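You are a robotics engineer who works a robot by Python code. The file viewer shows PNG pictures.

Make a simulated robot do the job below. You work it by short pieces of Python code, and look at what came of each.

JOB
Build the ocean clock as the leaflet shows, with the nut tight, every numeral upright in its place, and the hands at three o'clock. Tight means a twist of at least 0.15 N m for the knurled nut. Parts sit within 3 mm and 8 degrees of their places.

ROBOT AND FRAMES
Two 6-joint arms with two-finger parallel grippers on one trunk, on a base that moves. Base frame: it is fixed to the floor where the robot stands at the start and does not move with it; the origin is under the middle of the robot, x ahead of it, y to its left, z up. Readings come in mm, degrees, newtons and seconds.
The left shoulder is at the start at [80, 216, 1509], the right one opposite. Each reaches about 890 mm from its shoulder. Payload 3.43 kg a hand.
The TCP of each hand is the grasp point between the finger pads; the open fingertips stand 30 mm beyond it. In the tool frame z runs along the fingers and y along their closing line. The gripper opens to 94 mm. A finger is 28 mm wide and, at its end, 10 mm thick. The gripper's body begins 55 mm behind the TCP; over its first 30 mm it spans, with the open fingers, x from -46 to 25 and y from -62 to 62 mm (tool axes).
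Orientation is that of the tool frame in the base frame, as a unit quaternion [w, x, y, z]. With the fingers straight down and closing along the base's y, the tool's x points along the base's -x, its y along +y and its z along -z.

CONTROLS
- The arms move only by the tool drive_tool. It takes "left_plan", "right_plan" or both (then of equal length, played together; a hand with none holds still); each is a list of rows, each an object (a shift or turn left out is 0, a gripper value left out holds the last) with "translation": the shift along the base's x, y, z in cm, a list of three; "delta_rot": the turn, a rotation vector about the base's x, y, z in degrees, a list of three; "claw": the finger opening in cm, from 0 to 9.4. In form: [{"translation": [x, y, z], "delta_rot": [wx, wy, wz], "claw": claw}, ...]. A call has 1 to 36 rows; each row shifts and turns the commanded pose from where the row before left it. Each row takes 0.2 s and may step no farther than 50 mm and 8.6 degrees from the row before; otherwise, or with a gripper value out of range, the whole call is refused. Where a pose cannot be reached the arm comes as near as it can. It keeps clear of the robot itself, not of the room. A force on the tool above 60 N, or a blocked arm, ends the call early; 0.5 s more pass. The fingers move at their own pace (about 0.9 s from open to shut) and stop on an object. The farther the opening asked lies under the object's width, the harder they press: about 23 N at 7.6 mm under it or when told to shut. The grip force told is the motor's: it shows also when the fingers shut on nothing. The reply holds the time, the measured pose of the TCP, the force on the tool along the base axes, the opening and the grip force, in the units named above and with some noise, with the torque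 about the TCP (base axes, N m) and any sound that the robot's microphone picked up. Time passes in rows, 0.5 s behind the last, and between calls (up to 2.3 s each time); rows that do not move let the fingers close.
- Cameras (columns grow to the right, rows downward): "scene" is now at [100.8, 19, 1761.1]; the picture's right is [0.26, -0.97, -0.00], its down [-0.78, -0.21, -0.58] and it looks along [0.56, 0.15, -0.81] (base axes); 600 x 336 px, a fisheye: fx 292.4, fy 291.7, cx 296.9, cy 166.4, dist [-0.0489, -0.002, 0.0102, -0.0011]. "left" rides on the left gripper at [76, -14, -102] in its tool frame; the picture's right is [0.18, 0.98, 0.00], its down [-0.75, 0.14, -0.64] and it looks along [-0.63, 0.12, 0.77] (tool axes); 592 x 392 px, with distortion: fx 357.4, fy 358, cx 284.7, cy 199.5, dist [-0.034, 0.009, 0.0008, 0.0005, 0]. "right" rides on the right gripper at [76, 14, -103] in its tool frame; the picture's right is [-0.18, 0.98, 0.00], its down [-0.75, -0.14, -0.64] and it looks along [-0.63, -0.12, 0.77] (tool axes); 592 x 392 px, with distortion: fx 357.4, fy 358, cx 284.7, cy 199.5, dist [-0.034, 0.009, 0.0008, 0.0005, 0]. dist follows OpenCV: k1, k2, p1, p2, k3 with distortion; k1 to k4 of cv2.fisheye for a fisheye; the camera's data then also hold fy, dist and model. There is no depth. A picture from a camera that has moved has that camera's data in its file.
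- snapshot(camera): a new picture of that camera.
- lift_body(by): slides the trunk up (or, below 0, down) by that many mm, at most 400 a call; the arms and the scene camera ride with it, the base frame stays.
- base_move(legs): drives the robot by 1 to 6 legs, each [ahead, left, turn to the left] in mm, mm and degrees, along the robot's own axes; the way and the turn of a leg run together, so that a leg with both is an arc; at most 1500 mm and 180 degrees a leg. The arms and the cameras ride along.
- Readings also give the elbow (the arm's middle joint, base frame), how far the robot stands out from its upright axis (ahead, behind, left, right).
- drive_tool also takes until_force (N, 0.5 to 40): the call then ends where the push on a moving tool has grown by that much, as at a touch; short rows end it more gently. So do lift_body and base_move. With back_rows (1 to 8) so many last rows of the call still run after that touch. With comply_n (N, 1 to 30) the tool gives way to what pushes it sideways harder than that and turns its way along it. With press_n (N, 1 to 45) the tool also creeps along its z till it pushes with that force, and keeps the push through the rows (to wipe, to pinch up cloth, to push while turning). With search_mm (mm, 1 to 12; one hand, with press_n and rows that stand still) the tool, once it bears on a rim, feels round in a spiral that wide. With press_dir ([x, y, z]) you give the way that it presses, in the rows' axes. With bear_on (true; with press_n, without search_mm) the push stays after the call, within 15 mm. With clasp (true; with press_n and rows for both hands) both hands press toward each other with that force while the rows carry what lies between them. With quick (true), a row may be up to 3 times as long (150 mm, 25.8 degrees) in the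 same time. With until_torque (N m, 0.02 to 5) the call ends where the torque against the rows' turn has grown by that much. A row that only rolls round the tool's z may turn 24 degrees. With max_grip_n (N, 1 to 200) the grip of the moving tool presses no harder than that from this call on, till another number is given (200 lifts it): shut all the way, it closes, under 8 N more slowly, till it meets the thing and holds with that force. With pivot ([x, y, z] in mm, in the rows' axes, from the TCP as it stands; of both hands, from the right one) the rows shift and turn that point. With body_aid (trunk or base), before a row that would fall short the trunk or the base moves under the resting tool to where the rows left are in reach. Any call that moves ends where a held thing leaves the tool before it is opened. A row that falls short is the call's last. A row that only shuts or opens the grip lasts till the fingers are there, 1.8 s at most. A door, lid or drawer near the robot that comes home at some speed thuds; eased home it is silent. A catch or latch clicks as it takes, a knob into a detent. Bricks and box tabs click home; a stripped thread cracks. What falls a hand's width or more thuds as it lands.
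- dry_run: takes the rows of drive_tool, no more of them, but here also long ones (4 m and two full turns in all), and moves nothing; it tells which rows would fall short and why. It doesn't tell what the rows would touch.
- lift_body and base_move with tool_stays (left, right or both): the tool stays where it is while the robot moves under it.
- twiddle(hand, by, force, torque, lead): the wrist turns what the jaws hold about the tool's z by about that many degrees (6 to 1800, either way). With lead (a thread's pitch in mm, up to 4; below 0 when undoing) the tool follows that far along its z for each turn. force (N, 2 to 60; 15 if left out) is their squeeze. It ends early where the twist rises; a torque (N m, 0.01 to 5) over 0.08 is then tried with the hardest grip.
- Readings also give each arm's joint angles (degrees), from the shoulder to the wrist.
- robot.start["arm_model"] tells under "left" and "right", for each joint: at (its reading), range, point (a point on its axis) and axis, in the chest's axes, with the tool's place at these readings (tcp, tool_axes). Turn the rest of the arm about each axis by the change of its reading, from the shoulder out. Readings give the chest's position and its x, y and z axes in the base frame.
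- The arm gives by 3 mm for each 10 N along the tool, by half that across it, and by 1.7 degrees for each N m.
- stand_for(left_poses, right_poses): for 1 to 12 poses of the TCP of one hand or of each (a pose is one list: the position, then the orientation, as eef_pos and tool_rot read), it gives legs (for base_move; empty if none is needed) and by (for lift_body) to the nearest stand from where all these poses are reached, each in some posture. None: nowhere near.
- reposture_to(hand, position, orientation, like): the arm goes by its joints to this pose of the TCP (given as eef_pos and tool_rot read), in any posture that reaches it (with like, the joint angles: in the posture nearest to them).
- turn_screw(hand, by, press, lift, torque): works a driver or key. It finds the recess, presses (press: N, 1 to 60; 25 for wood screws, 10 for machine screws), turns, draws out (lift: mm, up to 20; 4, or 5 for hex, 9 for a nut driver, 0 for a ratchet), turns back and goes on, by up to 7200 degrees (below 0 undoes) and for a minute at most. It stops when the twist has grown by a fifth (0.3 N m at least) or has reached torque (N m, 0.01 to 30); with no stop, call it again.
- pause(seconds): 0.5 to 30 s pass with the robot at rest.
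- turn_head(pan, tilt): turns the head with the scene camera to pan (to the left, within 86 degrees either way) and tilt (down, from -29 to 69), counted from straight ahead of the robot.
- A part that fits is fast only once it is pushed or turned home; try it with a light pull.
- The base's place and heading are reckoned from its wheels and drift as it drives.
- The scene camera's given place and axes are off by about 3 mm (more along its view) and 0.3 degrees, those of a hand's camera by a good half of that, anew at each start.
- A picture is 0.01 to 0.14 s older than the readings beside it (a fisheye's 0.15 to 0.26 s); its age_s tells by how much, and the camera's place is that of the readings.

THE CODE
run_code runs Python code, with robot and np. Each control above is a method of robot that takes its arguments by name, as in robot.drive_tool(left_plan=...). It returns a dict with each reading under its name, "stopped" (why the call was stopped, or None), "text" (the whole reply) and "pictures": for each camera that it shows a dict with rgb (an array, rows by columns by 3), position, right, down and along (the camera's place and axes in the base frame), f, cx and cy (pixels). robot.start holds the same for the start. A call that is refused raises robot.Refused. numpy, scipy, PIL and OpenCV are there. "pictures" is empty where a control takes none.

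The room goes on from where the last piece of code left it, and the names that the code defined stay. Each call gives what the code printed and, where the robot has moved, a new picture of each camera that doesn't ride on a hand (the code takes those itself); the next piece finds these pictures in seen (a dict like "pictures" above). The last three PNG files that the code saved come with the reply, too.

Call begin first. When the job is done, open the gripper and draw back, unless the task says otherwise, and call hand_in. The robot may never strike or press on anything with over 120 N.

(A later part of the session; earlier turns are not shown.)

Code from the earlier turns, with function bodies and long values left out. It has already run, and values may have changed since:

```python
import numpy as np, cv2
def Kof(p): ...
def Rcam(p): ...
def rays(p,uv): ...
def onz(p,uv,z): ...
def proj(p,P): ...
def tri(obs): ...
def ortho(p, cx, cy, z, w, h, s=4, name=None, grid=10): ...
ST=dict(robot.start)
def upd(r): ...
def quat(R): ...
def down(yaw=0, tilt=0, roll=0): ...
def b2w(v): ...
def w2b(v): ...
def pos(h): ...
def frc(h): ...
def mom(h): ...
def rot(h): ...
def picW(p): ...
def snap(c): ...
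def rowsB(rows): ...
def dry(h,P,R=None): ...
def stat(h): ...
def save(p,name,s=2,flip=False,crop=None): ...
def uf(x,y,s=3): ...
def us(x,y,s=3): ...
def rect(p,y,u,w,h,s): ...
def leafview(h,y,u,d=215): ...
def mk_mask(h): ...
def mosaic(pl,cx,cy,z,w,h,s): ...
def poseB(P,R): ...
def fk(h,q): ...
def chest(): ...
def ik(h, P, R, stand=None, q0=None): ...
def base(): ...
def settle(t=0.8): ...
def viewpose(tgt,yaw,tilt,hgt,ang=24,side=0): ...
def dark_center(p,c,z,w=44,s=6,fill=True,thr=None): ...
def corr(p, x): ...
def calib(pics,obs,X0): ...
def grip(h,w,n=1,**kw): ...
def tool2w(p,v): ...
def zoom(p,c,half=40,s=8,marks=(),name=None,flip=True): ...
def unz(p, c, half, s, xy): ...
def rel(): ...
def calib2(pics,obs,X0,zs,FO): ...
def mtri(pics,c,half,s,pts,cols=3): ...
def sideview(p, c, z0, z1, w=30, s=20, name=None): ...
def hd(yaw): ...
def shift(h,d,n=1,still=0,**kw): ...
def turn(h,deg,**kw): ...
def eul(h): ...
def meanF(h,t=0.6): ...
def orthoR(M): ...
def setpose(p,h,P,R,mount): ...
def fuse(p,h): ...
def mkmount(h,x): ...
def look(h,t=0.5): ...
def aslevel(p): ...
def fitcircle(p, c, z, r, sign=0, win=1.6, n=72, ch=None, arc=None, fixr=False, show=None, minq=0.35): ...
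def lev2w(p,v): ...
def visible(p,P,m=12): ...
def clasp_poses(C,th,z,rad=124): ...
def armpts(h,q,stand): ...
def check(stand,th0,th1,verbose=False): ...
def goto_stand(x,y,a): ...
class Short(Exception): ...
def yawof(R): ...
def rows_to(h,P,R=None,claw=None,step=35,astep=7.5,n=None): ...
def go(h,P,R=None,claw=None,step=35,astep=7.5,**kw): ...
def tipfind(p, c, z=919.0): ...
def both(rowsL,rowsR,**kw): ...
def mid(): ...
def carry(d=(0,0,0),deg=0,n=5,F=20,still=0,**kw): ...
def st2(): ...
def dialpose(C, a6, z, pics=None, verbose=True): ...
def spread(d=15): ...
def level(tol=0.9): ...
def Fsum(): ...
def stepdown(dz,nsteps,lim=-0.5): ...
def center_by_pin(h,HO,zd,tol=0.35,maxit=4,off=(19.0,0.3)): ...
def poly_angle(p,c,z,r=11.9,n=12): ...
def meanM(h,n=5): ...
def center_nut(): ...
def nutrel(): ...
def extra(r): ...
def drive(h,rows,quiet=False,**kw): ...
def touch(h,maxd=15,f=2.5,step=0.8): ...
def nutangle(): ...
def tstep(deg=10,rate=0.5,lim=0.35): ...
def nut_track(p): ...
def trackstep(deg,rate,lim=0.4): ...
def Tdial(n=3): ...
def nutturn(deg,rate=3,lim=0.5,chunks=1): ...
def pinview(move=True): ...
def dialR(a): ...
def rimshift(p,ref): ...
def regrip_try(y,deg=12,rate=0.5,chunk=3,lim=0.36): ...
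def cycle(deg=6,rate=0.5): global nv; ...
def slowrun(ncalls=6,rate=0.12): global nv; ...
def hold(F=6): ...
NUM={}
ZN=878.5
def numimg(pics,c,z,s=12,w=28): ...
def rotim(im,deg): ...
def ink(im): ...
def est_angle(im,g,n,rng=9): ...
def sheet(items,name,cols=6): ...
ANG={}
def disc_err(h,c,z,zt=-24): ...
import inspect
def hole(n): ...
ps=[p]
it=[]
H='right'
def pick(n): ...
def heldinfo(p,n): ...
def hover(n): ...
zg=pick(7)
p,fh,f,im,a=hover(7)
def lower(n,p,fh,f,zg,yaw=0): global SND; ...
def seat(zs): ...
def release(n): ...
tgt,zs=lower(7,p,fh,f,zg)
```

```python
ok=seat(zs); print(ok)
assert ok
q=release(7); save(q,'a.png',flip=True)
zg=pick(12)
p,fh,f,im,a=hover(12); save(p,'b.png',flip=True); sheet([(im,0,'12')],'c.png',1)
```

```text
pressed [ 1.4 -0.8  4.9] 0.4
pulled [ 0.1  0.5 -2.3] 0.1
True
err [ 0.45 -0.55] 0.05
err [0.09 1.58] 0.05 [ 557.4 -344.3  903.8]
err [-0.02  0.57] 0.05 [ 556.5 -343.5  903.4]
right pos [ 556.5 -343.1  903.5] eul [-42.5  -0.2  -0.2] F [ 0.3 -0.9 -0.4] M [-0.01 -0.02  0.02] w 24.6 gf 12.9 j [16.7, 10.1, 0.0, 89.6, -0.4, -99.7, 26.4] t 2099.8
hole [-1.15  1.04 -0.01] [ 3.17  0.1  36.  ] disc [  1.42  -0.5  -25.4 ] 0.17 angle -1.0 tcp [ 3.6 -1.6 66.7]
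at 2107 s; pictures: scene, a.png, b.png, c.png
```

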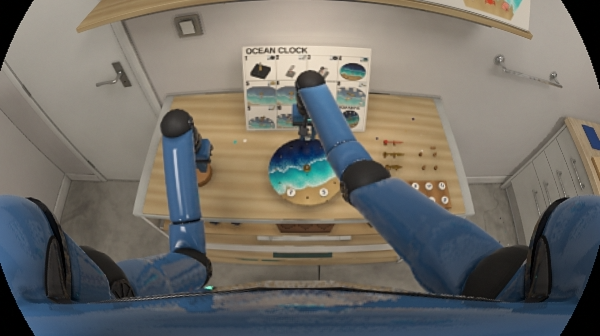

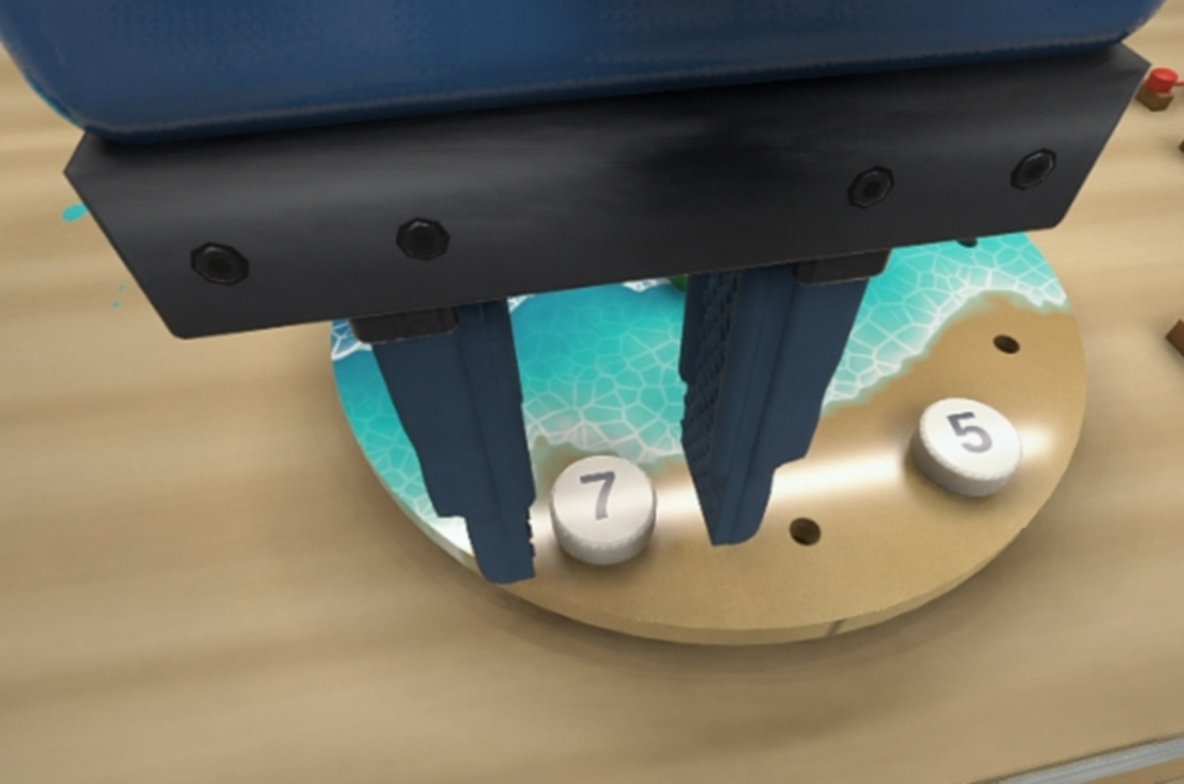

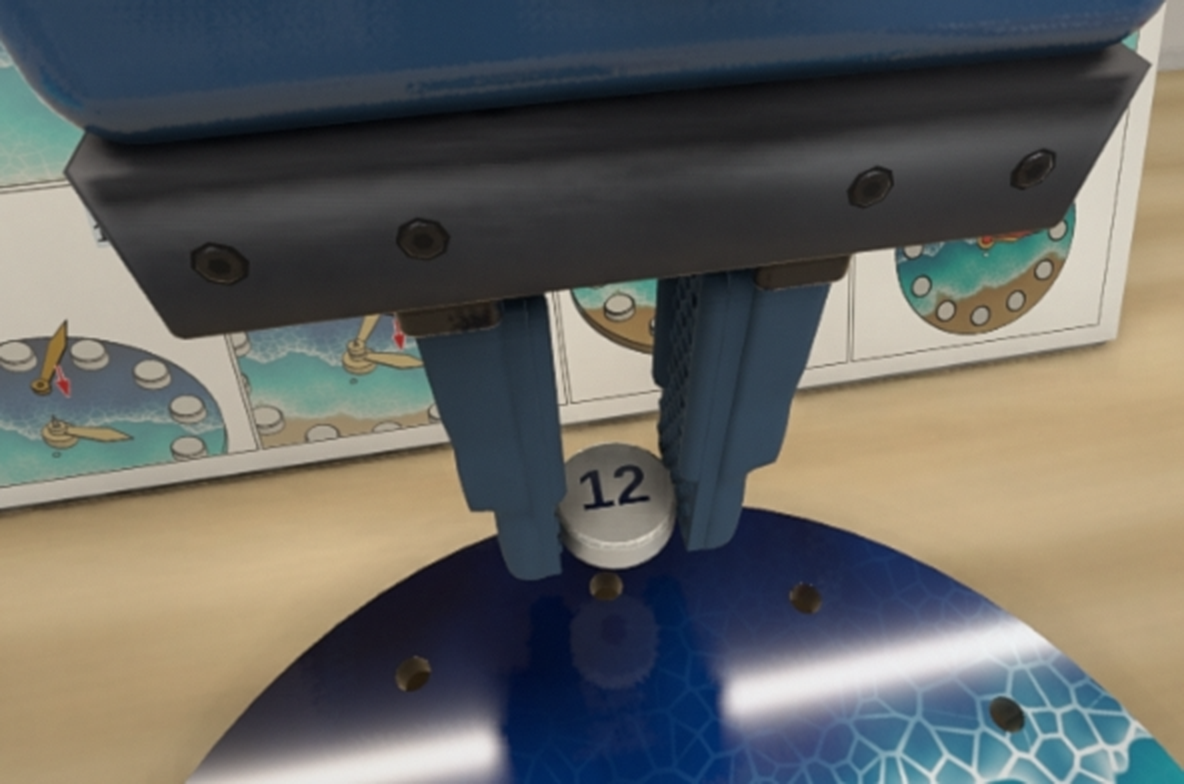

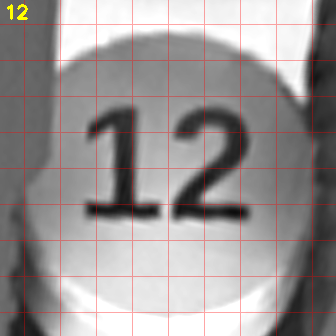

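```python
def holefit(p,h):
    best=None
    for ch,sg in (([1/3,1/3,1/3],1),([-1,0,1],1),([0,0,1],1)):
        try: f=fitcircle(p,h,891.2,3.8,sign=sg,win=2.6,ch=ch,minq=0.2)
        except Exception: continue
        sc=f[2]+abs(f[1]-3.8)*0.5+(72-f[3])*0.005
        if best is None or sc<best[0]: best=(sc,f)
    return best[1]
def discfit(p):
    q=aslevel(p); best=None
    for sg in(-1,1):
        for ch in ([0,0,1],[1,0,0]):
            try: f=fitcircle(q,[0.5,-0.1],-25.4,12.8,sign=sg,win=2.2,arc=(-45,45),ch=ch,fixr=True,n=40)
            except Exception: continue
            sc=f[2]+(40-f[3])*0.01+abs(f[0][1]+0.1)*0.1
            if best is None or sc<best[0]: best=(sc,f)
    f=best[1]; return (f[0]+[0.3,0,0],)+f[1:]
for n in (11,12,1):
    fh=holefit(p,hole(n)); print(n,(fh[0]-hole(n)).round(2),np.round(fh[1:],2))
fh=holefit(p,hole(12)); f=discfit(p); print(f)
ortho(p,hole(12)[0],hole(12)[1],891.2,24,24,s=25,name='a.png',grid=2)
ortho(aslevel(p),0,0,-25.4,36,36,s=20,name='b.png',grid=2); print(hole(12))
```

```text
11 [ 2.09  0.48 -0.01] [3.94e+00 7.00e-02 7.20e+01]
12 [ 2.34  0.51 -0.01] [ 4.05  0.09 72.  ]
1 [ 2.58  0.47 -0.01] [3.88e+00 5.00e-02 7.20e+01]
(array([  0.36953956,  -0.33190478, -25.4       ]), 12.8, 0.08628727738313202, 39)
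[707.39056775 -37.02656695 891.20977326]
at 2107 s; pictures: a.png, b.png
```

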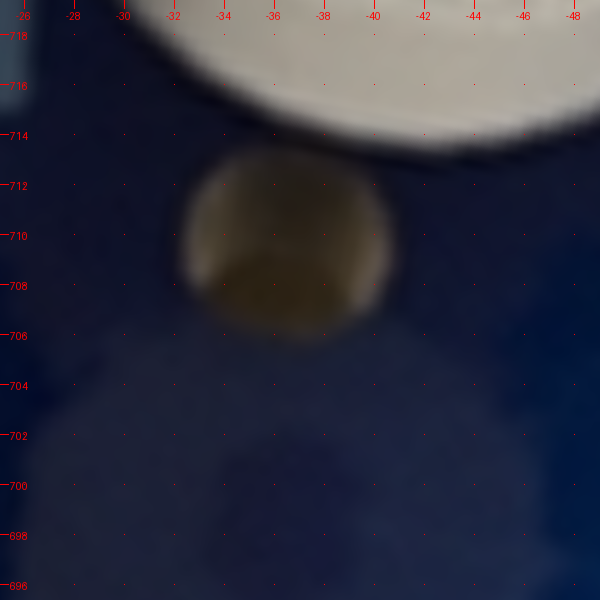

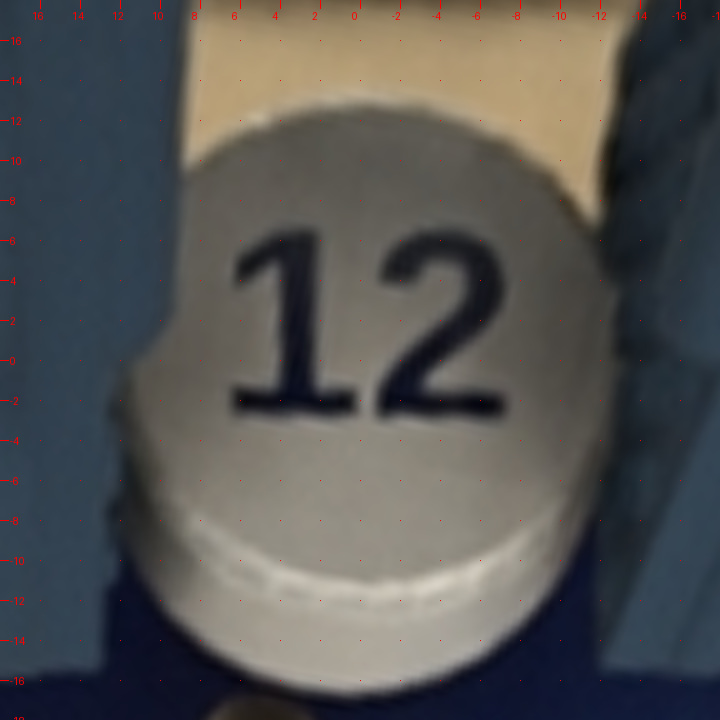

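```python
fh=(fh[0]-[0.5,0,0],)+fh[1:]
tgt,zs=lower(12,p,fh,f,zg)
print(SND)
if SND:
    ok=seat(zs); print(ok)
    assert ok
    q=release(12); save(q,'a.png',flip=True)
```

```text
low err [ 0.73 -0.52]
  low err [-1.35  0.22]
stopped True above seat 6.6 [-1.4 -0.1  0.9]
False
at 2112 s; pictures: scene
```

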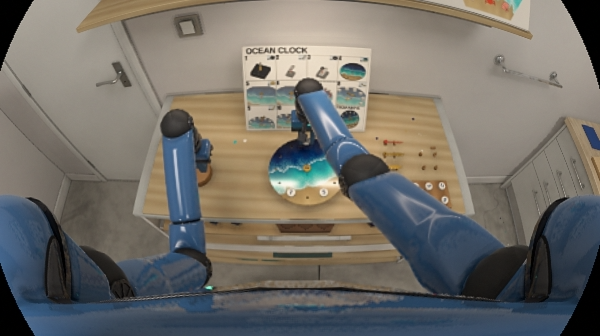

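```python
q=look(H); stat(H)
hs={}
for n in (10,11,1,2):
    try:
        g=holefit(q,hole(n)+[2,0.5,0]); hs[n]=g[0]; print(n,(g[0]-hole(n)).round(2),np.round(g[1:],2))
    except Exception as e: print(n,e)
print('tgt',tgt-hole(12)[:2],'tcp',q['P']-hole(12),'disc',lev2w(q,f[0])-hole(12), discfit(q))
save(q,'a.png',flip=True)
```

```text
right pos [711.9 -36.2 929. ] eul [ 0.1 -0.   0.1] F [-1.2 -0.3  0.8] M [-0.02  0.01  0.  ] w 24.6 gf 13.2 j [-18.2, 43.7, 0.0, 40.0, 0.0, -83.8, 18.6] t 2112.8
numpy/_core/fromnumeric.py:3860: RuntimeWarning: Mean of empty slice.
  return _methods._mean(a, axis=axis, dtype=dtype,
numpy/_core/_methods.py:144: RuntimeWarning: invalid value encountered in scalar divide
  ret = ret.dtype.type(ret / rcount)
10 [ 2.    0.5  -0.01] [3.8 nan 0. ]
11 [ 1.42 -0.14 -0.01] [3.95e+00 5.00e-02 7.20e+01]
1 [ 2.08  0.18 -0.01] [3.89e+00 4.00e-02 7.20e+01]
2 [ 2.43  0.09 -0.01] [3.86e+00 4.00e-02 7.20e+01]
tgt [4.76972026 1.34420446] tcp [ 3.89043972  0.46960765 38.06716572] disc [ 4.24191004  0.1667396  12.66654644] (array([  0.36367731,  -0.34337506, -25.4       ]), 12.8, 0.04486516613585945, 32)
at 2113 s; pictures: scene, a.png
```

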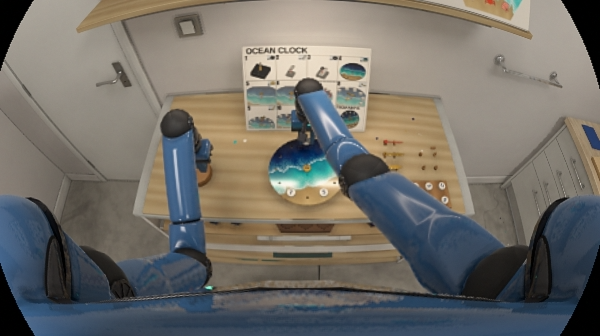

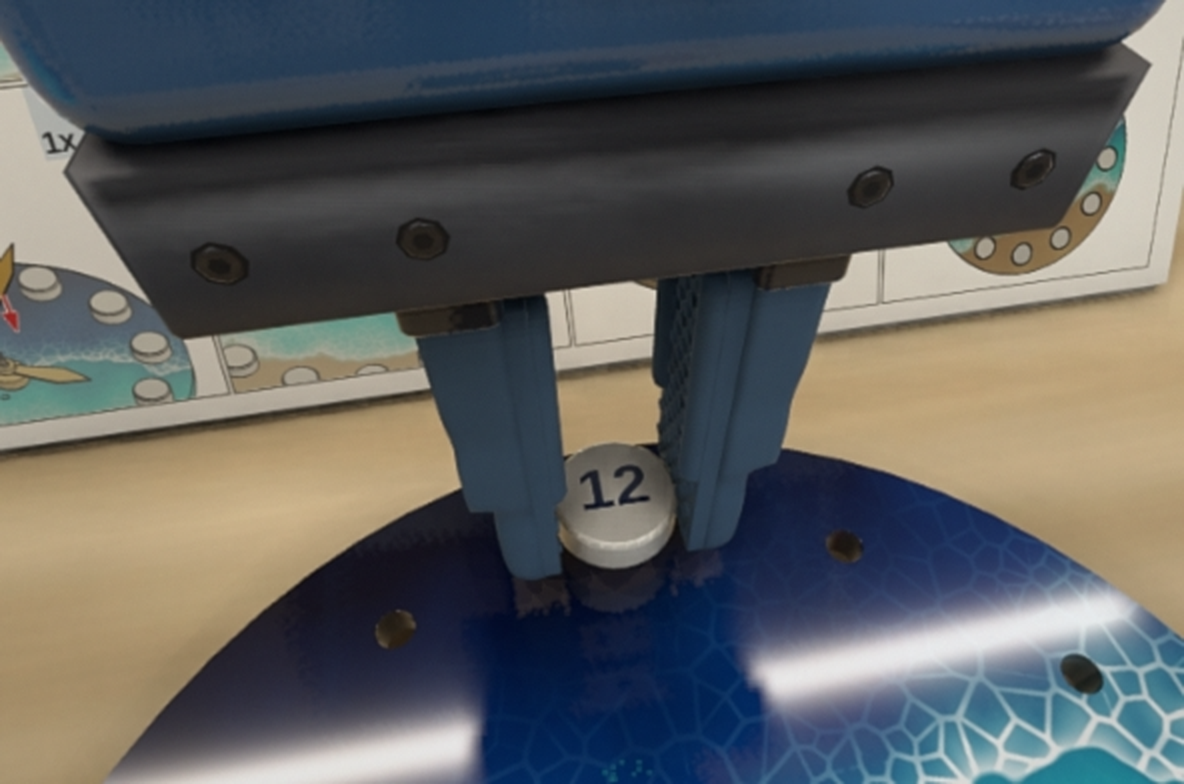

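```python
def godown(zs,f=3.5):
    global SND
    n=int(np.clip((pos(H)[2]-zs+2.5)/0.6,2,30))
    r=drive(H,[{'translation':[0,0,-0.06]} for i in range(n)],quiet=True,until_force=f)
    SND='snap' in r['text']
    print('stopped',r['stopped'] is not None,'above seat',round(pos(H)[2]-zs,1),frc(H).round(1),pos(H).round(1))
    return SND
shift(H,[-0.9,0,0.5])
godown(zs)
```

```text
! heard: snap
stopped True above seat 0.3 [-1.7 -0.1  0.6] [710.7 -36.3 922.6]
at 2117 s; pictures: scene
```

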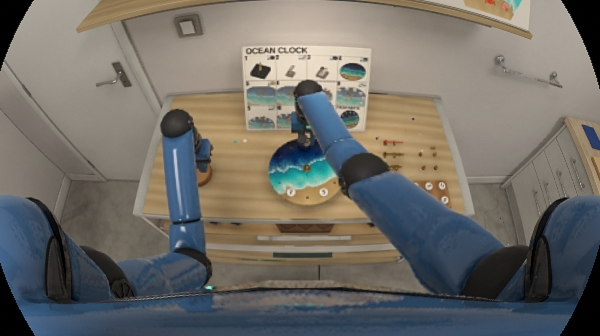

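```python
import warnings; warnings.filterwarnings('ignore')
ok=seat(zs); print(ok); assert ok
q=release(12); save(q,'a.png',flip=True)
PL={5,7,12}
def hover(n):
    h=hole(n)
    go(H,[575,-215,975],down(0),step=35)
    if h[1]>-100: go(H,[h[0]+1.5,h[1],975 if h[0]>540 else 966],down(0),step=35)
    go(H,[h[0]+2.5,h[1],961],down(0),step=25)
    p=look(H)
    fh=holefit(p,np.r_[p['P'][0]-2,p['P'][1],891.2]); f=discfit(p)
    im=ortho(aslevel(p),f[0][0],f[0][1],-25.4,28,28,s=12).astype(np.float32).mean(2); im/=np.percentile(im,75); a=est_angle(im,0,n)
    print('hole',(fh[0]-h).round(2),np.round(fh[1:],2),'disc',f[0].round(2),round(f[2],2),'angle',a,'tcp',(p['P']-h).round(1))
    assert fh[2]<0.15 and fh[3]>55 and abs(fh[1]-3.85)<0.35 and f[2]<0.2
    return p,fh,f,im,a
def lower(n,p,fh,f,zg,yaw=0):
    tgt=fh[0][:2]+[2.2-0.6*(zg-903.9),0.3]-f[0][:2]
    zs=922.8+(zg-903.9)
    go(H,np.r_[tgt,zs+9],down(yaw),step=10,until_force=3)
    for i in range(2):
        settle(0.5); e=tgt-pos(H)[:2]; print('  low err',e.round(2))
        if np.linalg.norm(e)<0.9: break
        shift(H,[e[0]*.5,e[1]*.5,0])
    godown(zs); print('  final-tgt',(pos(H)[:2]-tgt).round(2))
    return tgt,zs
zg=pick(4)
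p,fh,f,im,a=hover(4); save(p,'b.png',flip=True); sheet([(im,0,'4')],'c.png',1)
assert abs(a)<3
tgt,zs=lower(4,p,fh,f,zg)
```

```text
pressed [-3.7 -1.3  4. ] 0.3
pulled [-2.5 -1.  -4. ] 0.6
True
err [-0.4   0.21] 0.04
err [0.11 0.47] 0.05 [ 557.9 -394.   905.3]
err [-0.55 -0.51] 0.04 [ 556.9 -392.1  903.3]
err [ 0.06 -0.48] 0.05 [ 556.7 -393.4  903.2]
right pos [ 556.8 -393.6  902.9] eul [ 6.5  0.2 -0.3] F [-0.1 -0.5 -0.2] M [-0.01  0.02  0.03] w 24.6 gf 13.4 j [23.0, 12.9, 0.0, 85.8, -0.3, -98.7, -29.0] t 2140.5
hole [ 0.91 -0.87 -0.01] [3.8e+00 4.0e-02 7.2e+01] disc [  1.2  -0.1 -25.4] 0.08 angle 0.0 tcp [ 4.3  0.9 69.4]
  low err [-0.5  -0.08]
  ! heard: snap
stopped True above seat 0.2 [ 0.3 -1.   0.5] [ 565.2 -121.   922.3]
  final-tgt [-0.46  0.36]
at 2152 s; pictures: scene, a.png, b.png, c.png
```

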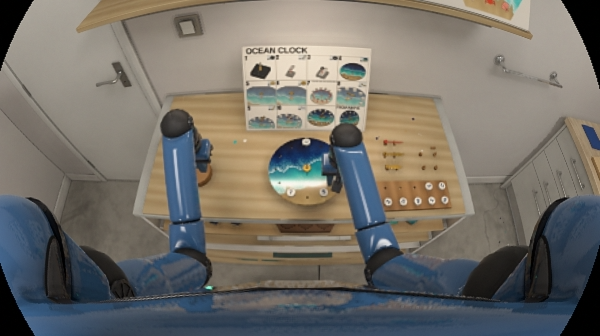

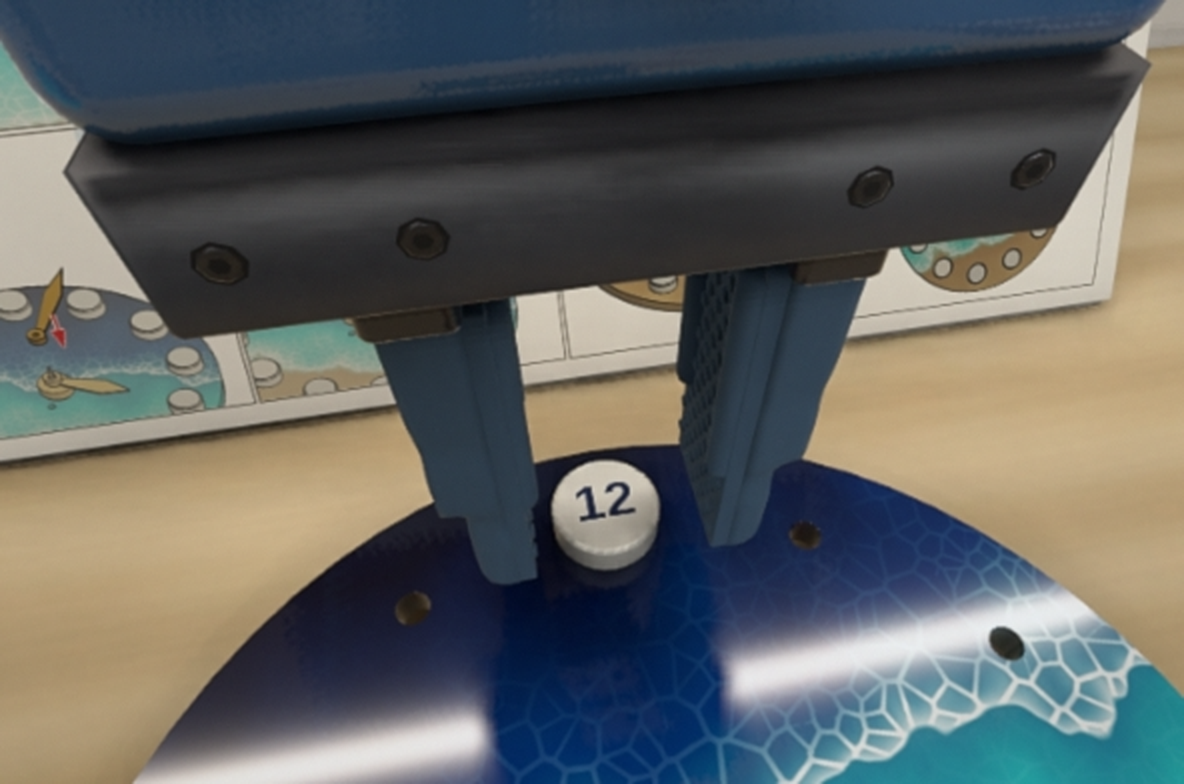

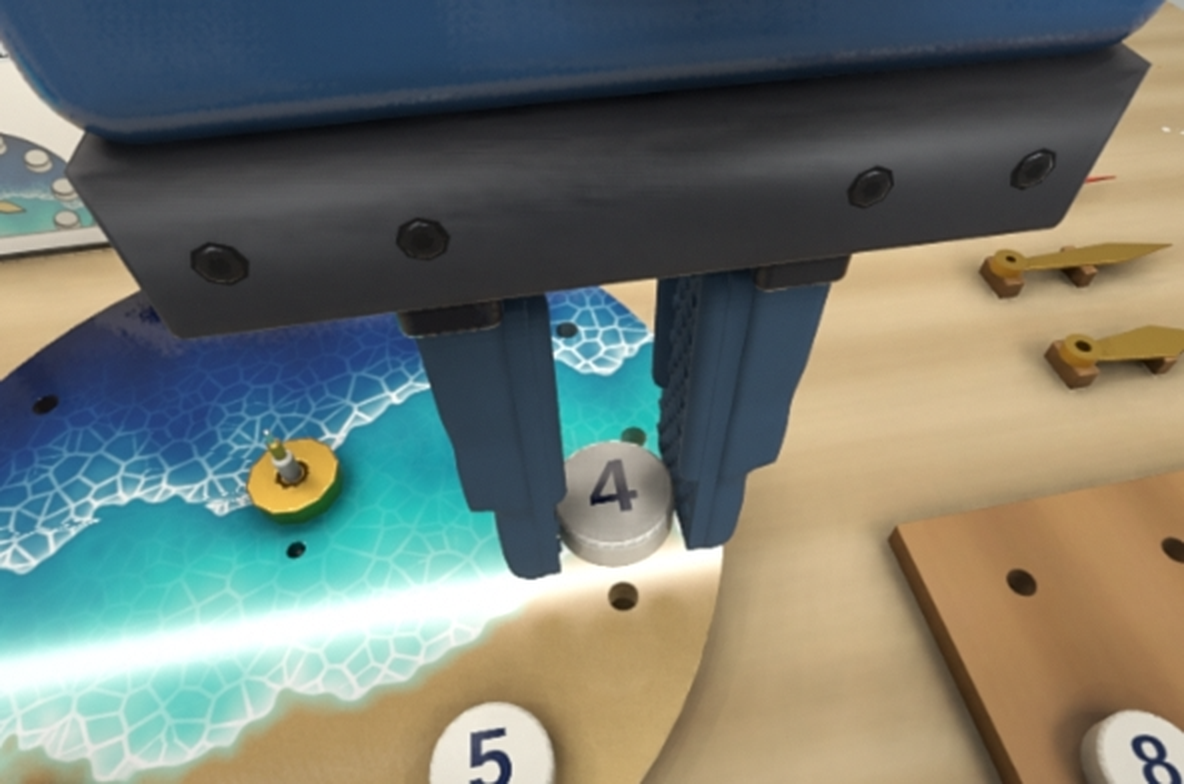

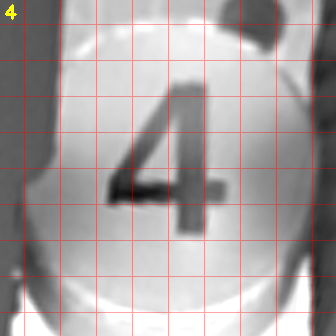

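```python
def seat(zs):
    for i in range(8):
        F=meanF(H)
        if F[2]>3.3: break
        shift(H,[0,0,-0.6])
    z0=pos(H)[2]; print('pressed',F.round(1),round(z0-zs,1))
    for i in range(9):
        shift(H,[0,0,0.55]); F=meanF(H)
        if F[2]<-1.2: break
    print('pulled',F.round(1),round(pos(H)[2]-z0,1))
    ok=F[2]<-1.2 and pos(H)[2]-z0<1.6
    shift(H,[0,0,-0.7]); return ok
REL={}
def finish(n,zs):
    ok=seat(zs); assert ok
    REL[n]=release(n); PL.add(n)
def do(n):
    global p,fh,f,im,a,tgt,zs,zg
    print('--- numeral',n)
    zg=pick(n)
    p,fh,f,im,a=hover(n); IMS.append((im,0,str(n)))
    if n not in (6,9,3,2,8): assert abs(a)<3.5
    tgt,zs=lower(n,p,fh,f,zg)
    if SND: finish(n,zs)
    return SND
IMS=[]
finish(4,zs)
ok=do(3); print(ok)
save(REL[3] if ok else look(H),'a.png',flip=True); sheet(IMS,'b.png',len(IMS))
```

```text
pressed [-1.1 -0.8  5.9] 0.2
pulled [-0.3 -0.4 -2.2] 0.2
--- numeral 3
err [-1.63 -0.14] 0.07
err [ 0.41 -1.95] 0.05 [ 556.7 -446.2  903.4]
err [-0.08 -0.04] 0.04 [ 556.9 -447.2  903.8]
right pos [ 556.9 -447.4  903.8] eul [-67.5  -0.   -0.4] F [ 0.2 -1.1  0.1] M [-0.04  0.01 -0.03] w 24.4 gf 14.0 j [29.3, 16.8, 0.0, 80.4, -0.3, -97.3, 38.6] t 2174.2
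hole [ 2.32 -0.19 -0.01] [3.81e+00 4.00e-02 7.20e+01] disc [ -0.29  -0.21 -25.4 ] 0.12 angle -8.0 tcp [ 4.1  1.3 69.5]
  low err [ 0.99 -0.01]
  low err [ 1.08 -0.05]
  ! heard: snap
stopped True above seat 1.2 [-0.4  1.9  1.7] [ 615.6 -133.3  923.9]
  final-tgt [-0.81 -0.07]
pressed [-0.4  3.2  3.4] 1.2
pulled [-0.5  0.6 -1.7] 0.0
True
at 2198 s; pictures: scene, a.png, b.png
```

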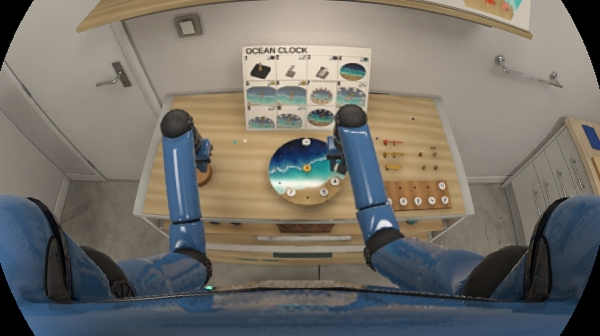

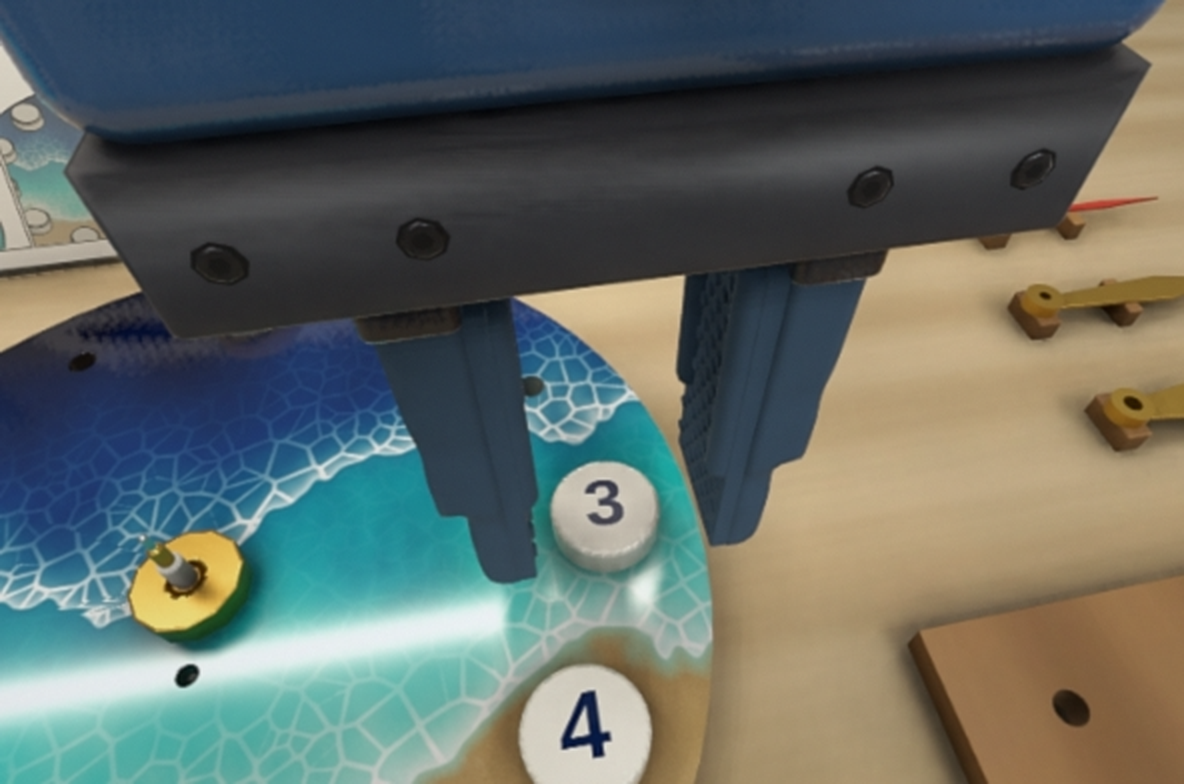

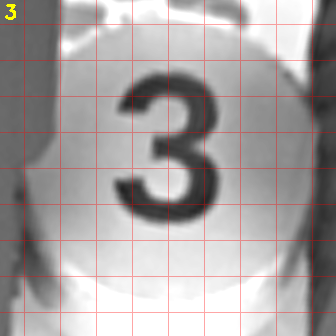

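```python
IMS=[]
for n in (11,8):
    ok=do(n)
    if not ok: break
    save(REL[n],'n%d.png'%n,flip=True)
sheet(IMS,'b.png',len(IMS))
```

```text
--- numeral 11
err [-1.22 -1.36] 0.05
err [-0.74  0.57] 0.08 [ 558.  -498.7  906.5]
err [0.03 0.65] 0.09 [ 557.3 -498.7  903.9]
right pos [ 557.7 -499.3  902.1] eul [-33.1   0.1  -0. ] F [-0.1  0.3  1.1] M [ 0.03 -0.02 -0.01] w 24.6 gf 14.0 j [34.6, 21.8, 0.0, 72.9, 0.0, -94.8, -1.1] t 2208.0
hole [ 0.79  0.86 -0.01] [ 3.9   0.09 72.  ] disc [ -0.21  -0.27 -25.4 ] 0.05 angle -0.25 tcp [ 3.  -0.  67.8]
  low err [-0.73 -1.48]
  low err [-0.68 -0.53]
stopped True above seat 7.4 [ 0.2 -1.1  1.5] [696.9  13.2 930.2]
  final-tgt [-0.64  0.74]
at 2221 s; pictures: scene, b.png
```

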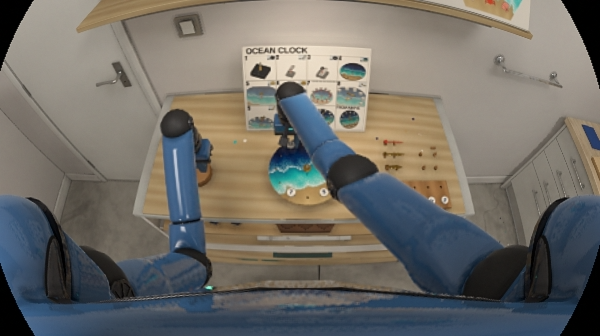

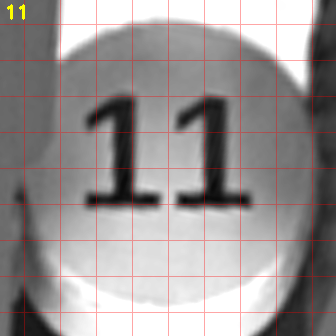

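```python
def lowcheck(n,p,fh,f,zg):
    q=look(H); ds=[]
    for m in range(1,13):
        if m in PL or m==n: continue
        h=hole(m)+np.r_[(fh[0]-hole(n))[:2],0]
        if np.linalg.norm(h-hole(n))>105: continue
        try:
            g0=holefit(p,h); g1=holefit(q,h)
        except Exception: continue
        if all(g[2]<0.12 and g[3]>62 and abs(g[1]-3.85)<0.25 for g in(g0,g1)): ds.append((g1[0]-g0[0])[:2]); print('   nb',m,ds[-1].round(2))
    d=np.mean(ds,0) if ds else np.zeros(2)
    e=fh[0][:2]+d+[1.9-0.6*(zg-903.9),0]-lev2w(q,f[0])[:2]
    print('   want shift',e.round(2),'F',frc(H).round(1)); return e,q
e,q=lowcheck(11,p,fh,f,zg); save(q,'a.png',flip=True)
```

```text
nb 1 [ 0.86 -1.15]
   want shift [ 0.71 -2.47] F [-0.1  0.4  1.7]
at 2222 s; pictures: scene, a.png
```

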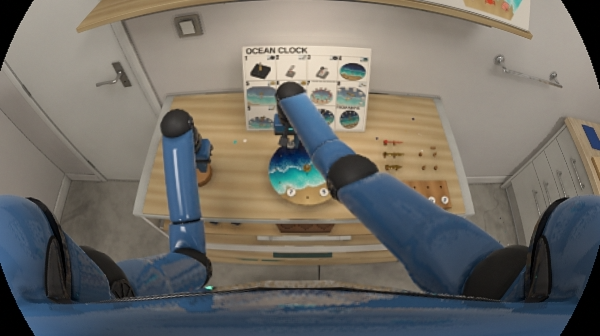

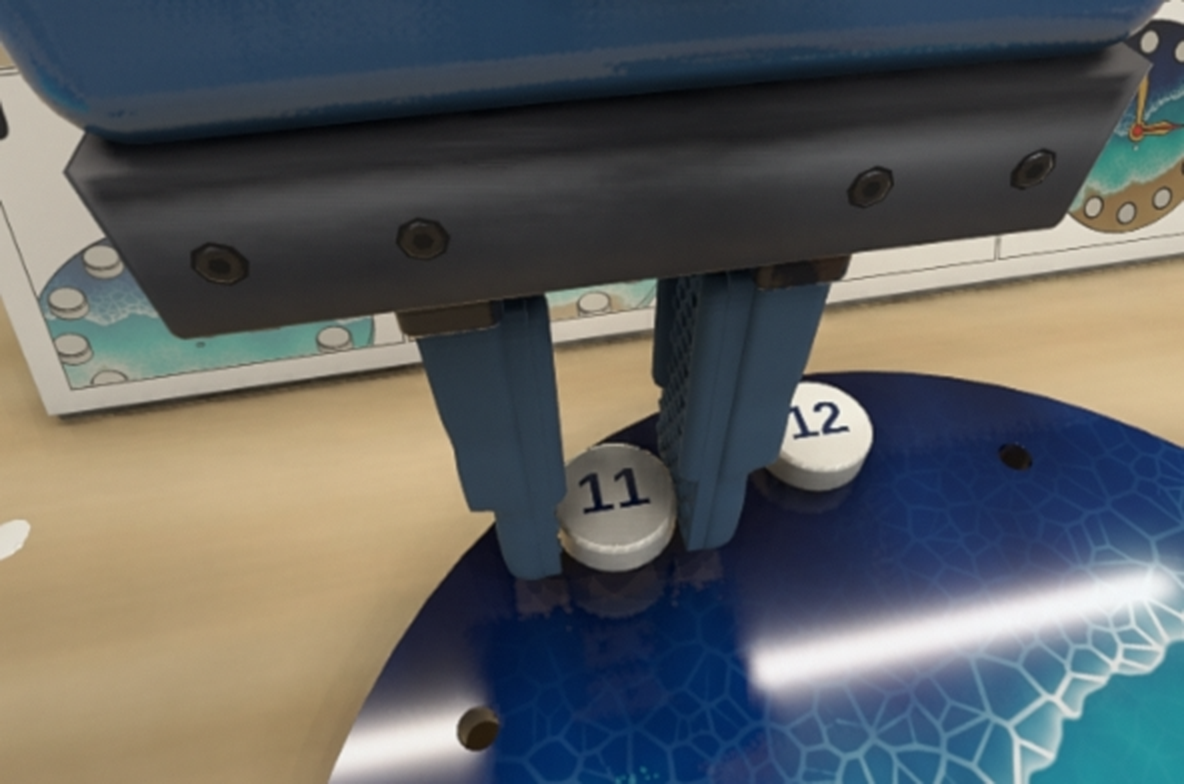

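```python
shift(H,[0,0,1.0]); shift(H,[0.3,-1.3,0]); 
if godown(zs):
    finish(11,zs); save(REL[11],'a.png',flip=True)
else: e,q=lowcheck(11,p,fh,f,zg)
```

```text
! heard: snap
stopped True above seat 0.1 [-2.1  0.3  0.6] [698.3  12.  922.9]
pressed [-1.4 -0.1  3.9] 0.1
pulled [-0.8  0.2 -2.1] 0.6
at 2242 s; pictures: scene, a.png
```

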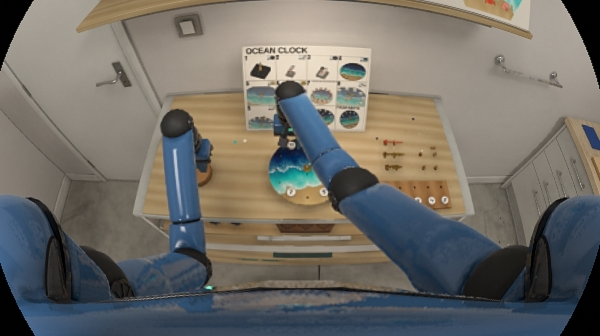

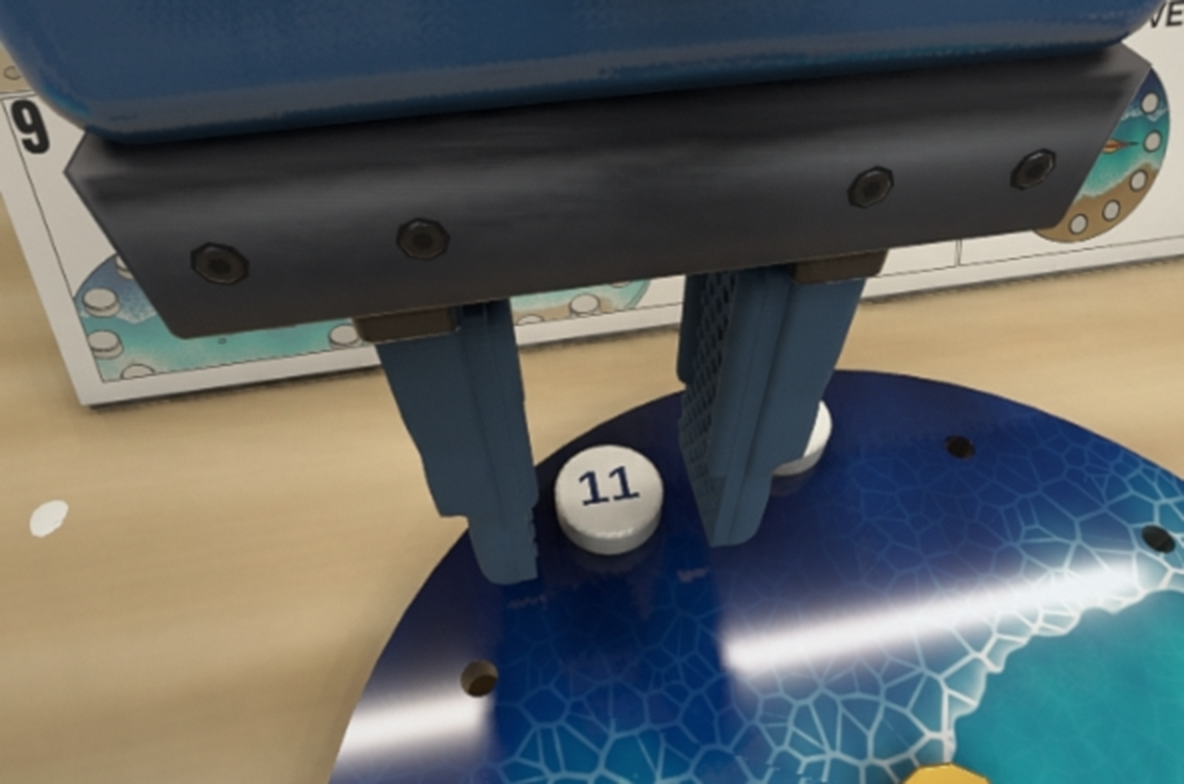

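```python
_pick=pick
def pick(n):
    P0=pos(H)
    if P0[1]>-180:
        go(H,[P0[0],P0[1],974 if P0[0]>540 else 964],None,step=15)
        go(H,[565,-200,974],down(0),step=35)
    return _pick(n)
IMS=[]
for n in (8,2):
    ok=do(n)
    if not ok: e,q=lowcheck(n,p,fh,f,zg); break
    save(REL[n],'n%d.png'%n,flip=True)
sheet(IMS,'b.png',len(IMS))
```

```text
--- numeral 8
err [-0.61  0.14] 0.09
err [-0.47  0.99] 0.05 [ 505.5 -238.3  903. ]
err [ 0.51 -0.02] 0.05 [ 504.9 -238.3  904.4]
right pos [ 504.9 -238.1  903. ] eul [-6.1  0.3  0.4] F [ 1.1 -0.2 -0.1] M [-0.   -0.03 -0.03] w 24.2 gf 13.2 j [2.9, -0.6, 0.0, 102.6, 0.3, -102.3, 3.9] t 2253.2
hole [ 0.96  0.02 -0.01] [3.8e+00 1.0e-02 7.2e+01] disc [  0.72  -0.13 -25.4 ] 0.11 angle -1.0 tcp [ 3.8 -0.2 69.4]
  low err [0.14 1.99]
  low err [0.61 1.81]
  ! heard: snap
stopped True above seat 0.3 [-0.5  2.9  0.7] [565.1  45.8 923.6]
  final-tgt [ 0.18 -0.4 ]
pressed [-3.6  1.9  6.1] 0.3
pulled [-2.   3.  -1.8] 0.0
--- numeral 2
err [ 1.12 -0.06] 0.04
err [-1.52 -0.38] 0.05 [ 505.7 -288.1  904.4]
err [-0.48  0.35] 0.05 [ 504.5 -288.3  903.5]
right pos [ 504.1 -288.3  903.8] eul [50.4 -0.   0.3] F [-0.   0.4 -0.3] M [-0.02  0.02  0.02] w 24.6 gf 13.7 j [11.0, 0.1, 0.0, 101.9, 0.1, -102.1, -61.0] t 2290.8
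hole [-2.78 -0.08 -0.01] [ 3.92  0.14 56.  ] disc [  0.36  -0.54 -25.4 ] 0.09 angle 0.0 tcp [ 1.2  0.8 68.1]
  low err [-1.45  0.26]
  low err [-0.66  1.67]
stopped True above seat 7.2 [-0.3  0.1  1.6] [ 659.4 -118.   929.6]
  final-tgt [0.52 1.73]
   want shift [-0.89 -0.07] F [-0.4  0.9  1.1]
at 2304 s; pictures: scene, n8.png, b.png
```

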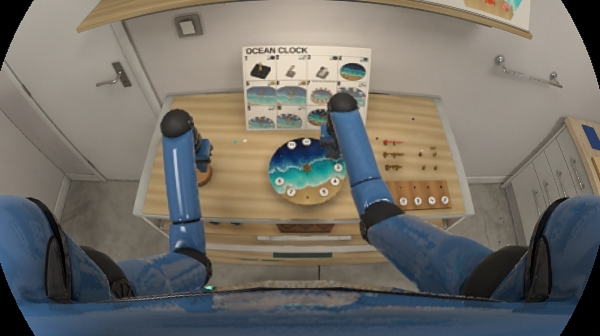

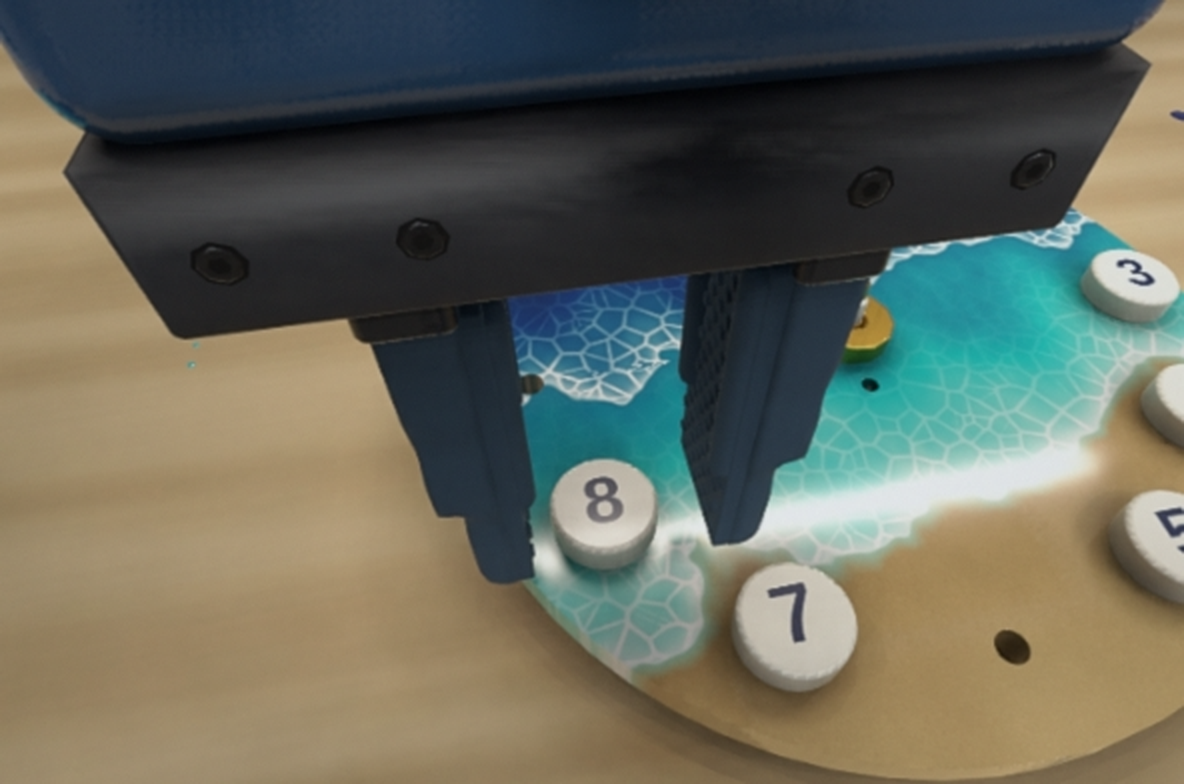

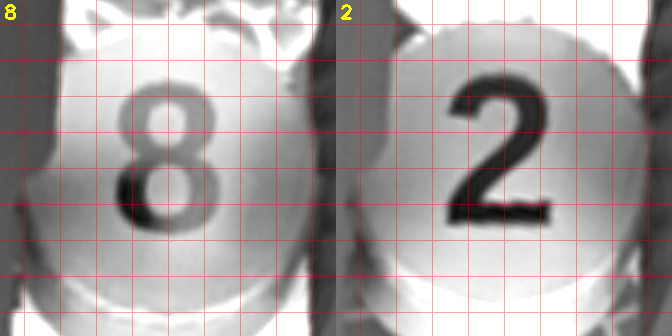

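```python
print(hole(2),fh)
ortho(p,hole(2)[0],hole(2)[1],891.2,24,24,s=25,name='a.png',grid=2)
save(p,'b.png',flip=True); save(q,'c.png',flip=True)
for g in ([0,0,0],[1,0,0],[2,0,0]):
    print(holefit(p,hole(2)+g))
```

```text
[ 659.58145452 -120.50547861  891.20977326] (array([ 656.80170055, -120.58569012,  891.2       ]), np.float64(3.91977137260988), 0.1360755820969919, 56)
(array([ 661.49856744, -121.5708294 ,  891.2       ]), np.float64(3.845994085832363), 0.08423096976645628, 56)
(array([ 661.50064802, -121.56458735,  891.2       ]), np.float64(3.847591104103015), 0.08311590429509419, 56)
(array([ 661.50381388, -121.56622414,  891.2       ]), np.float64(3.8488124762810387), 0.08396933511368876, 56)
at 2304 s; pictures: a.png, b.png, c.png
```

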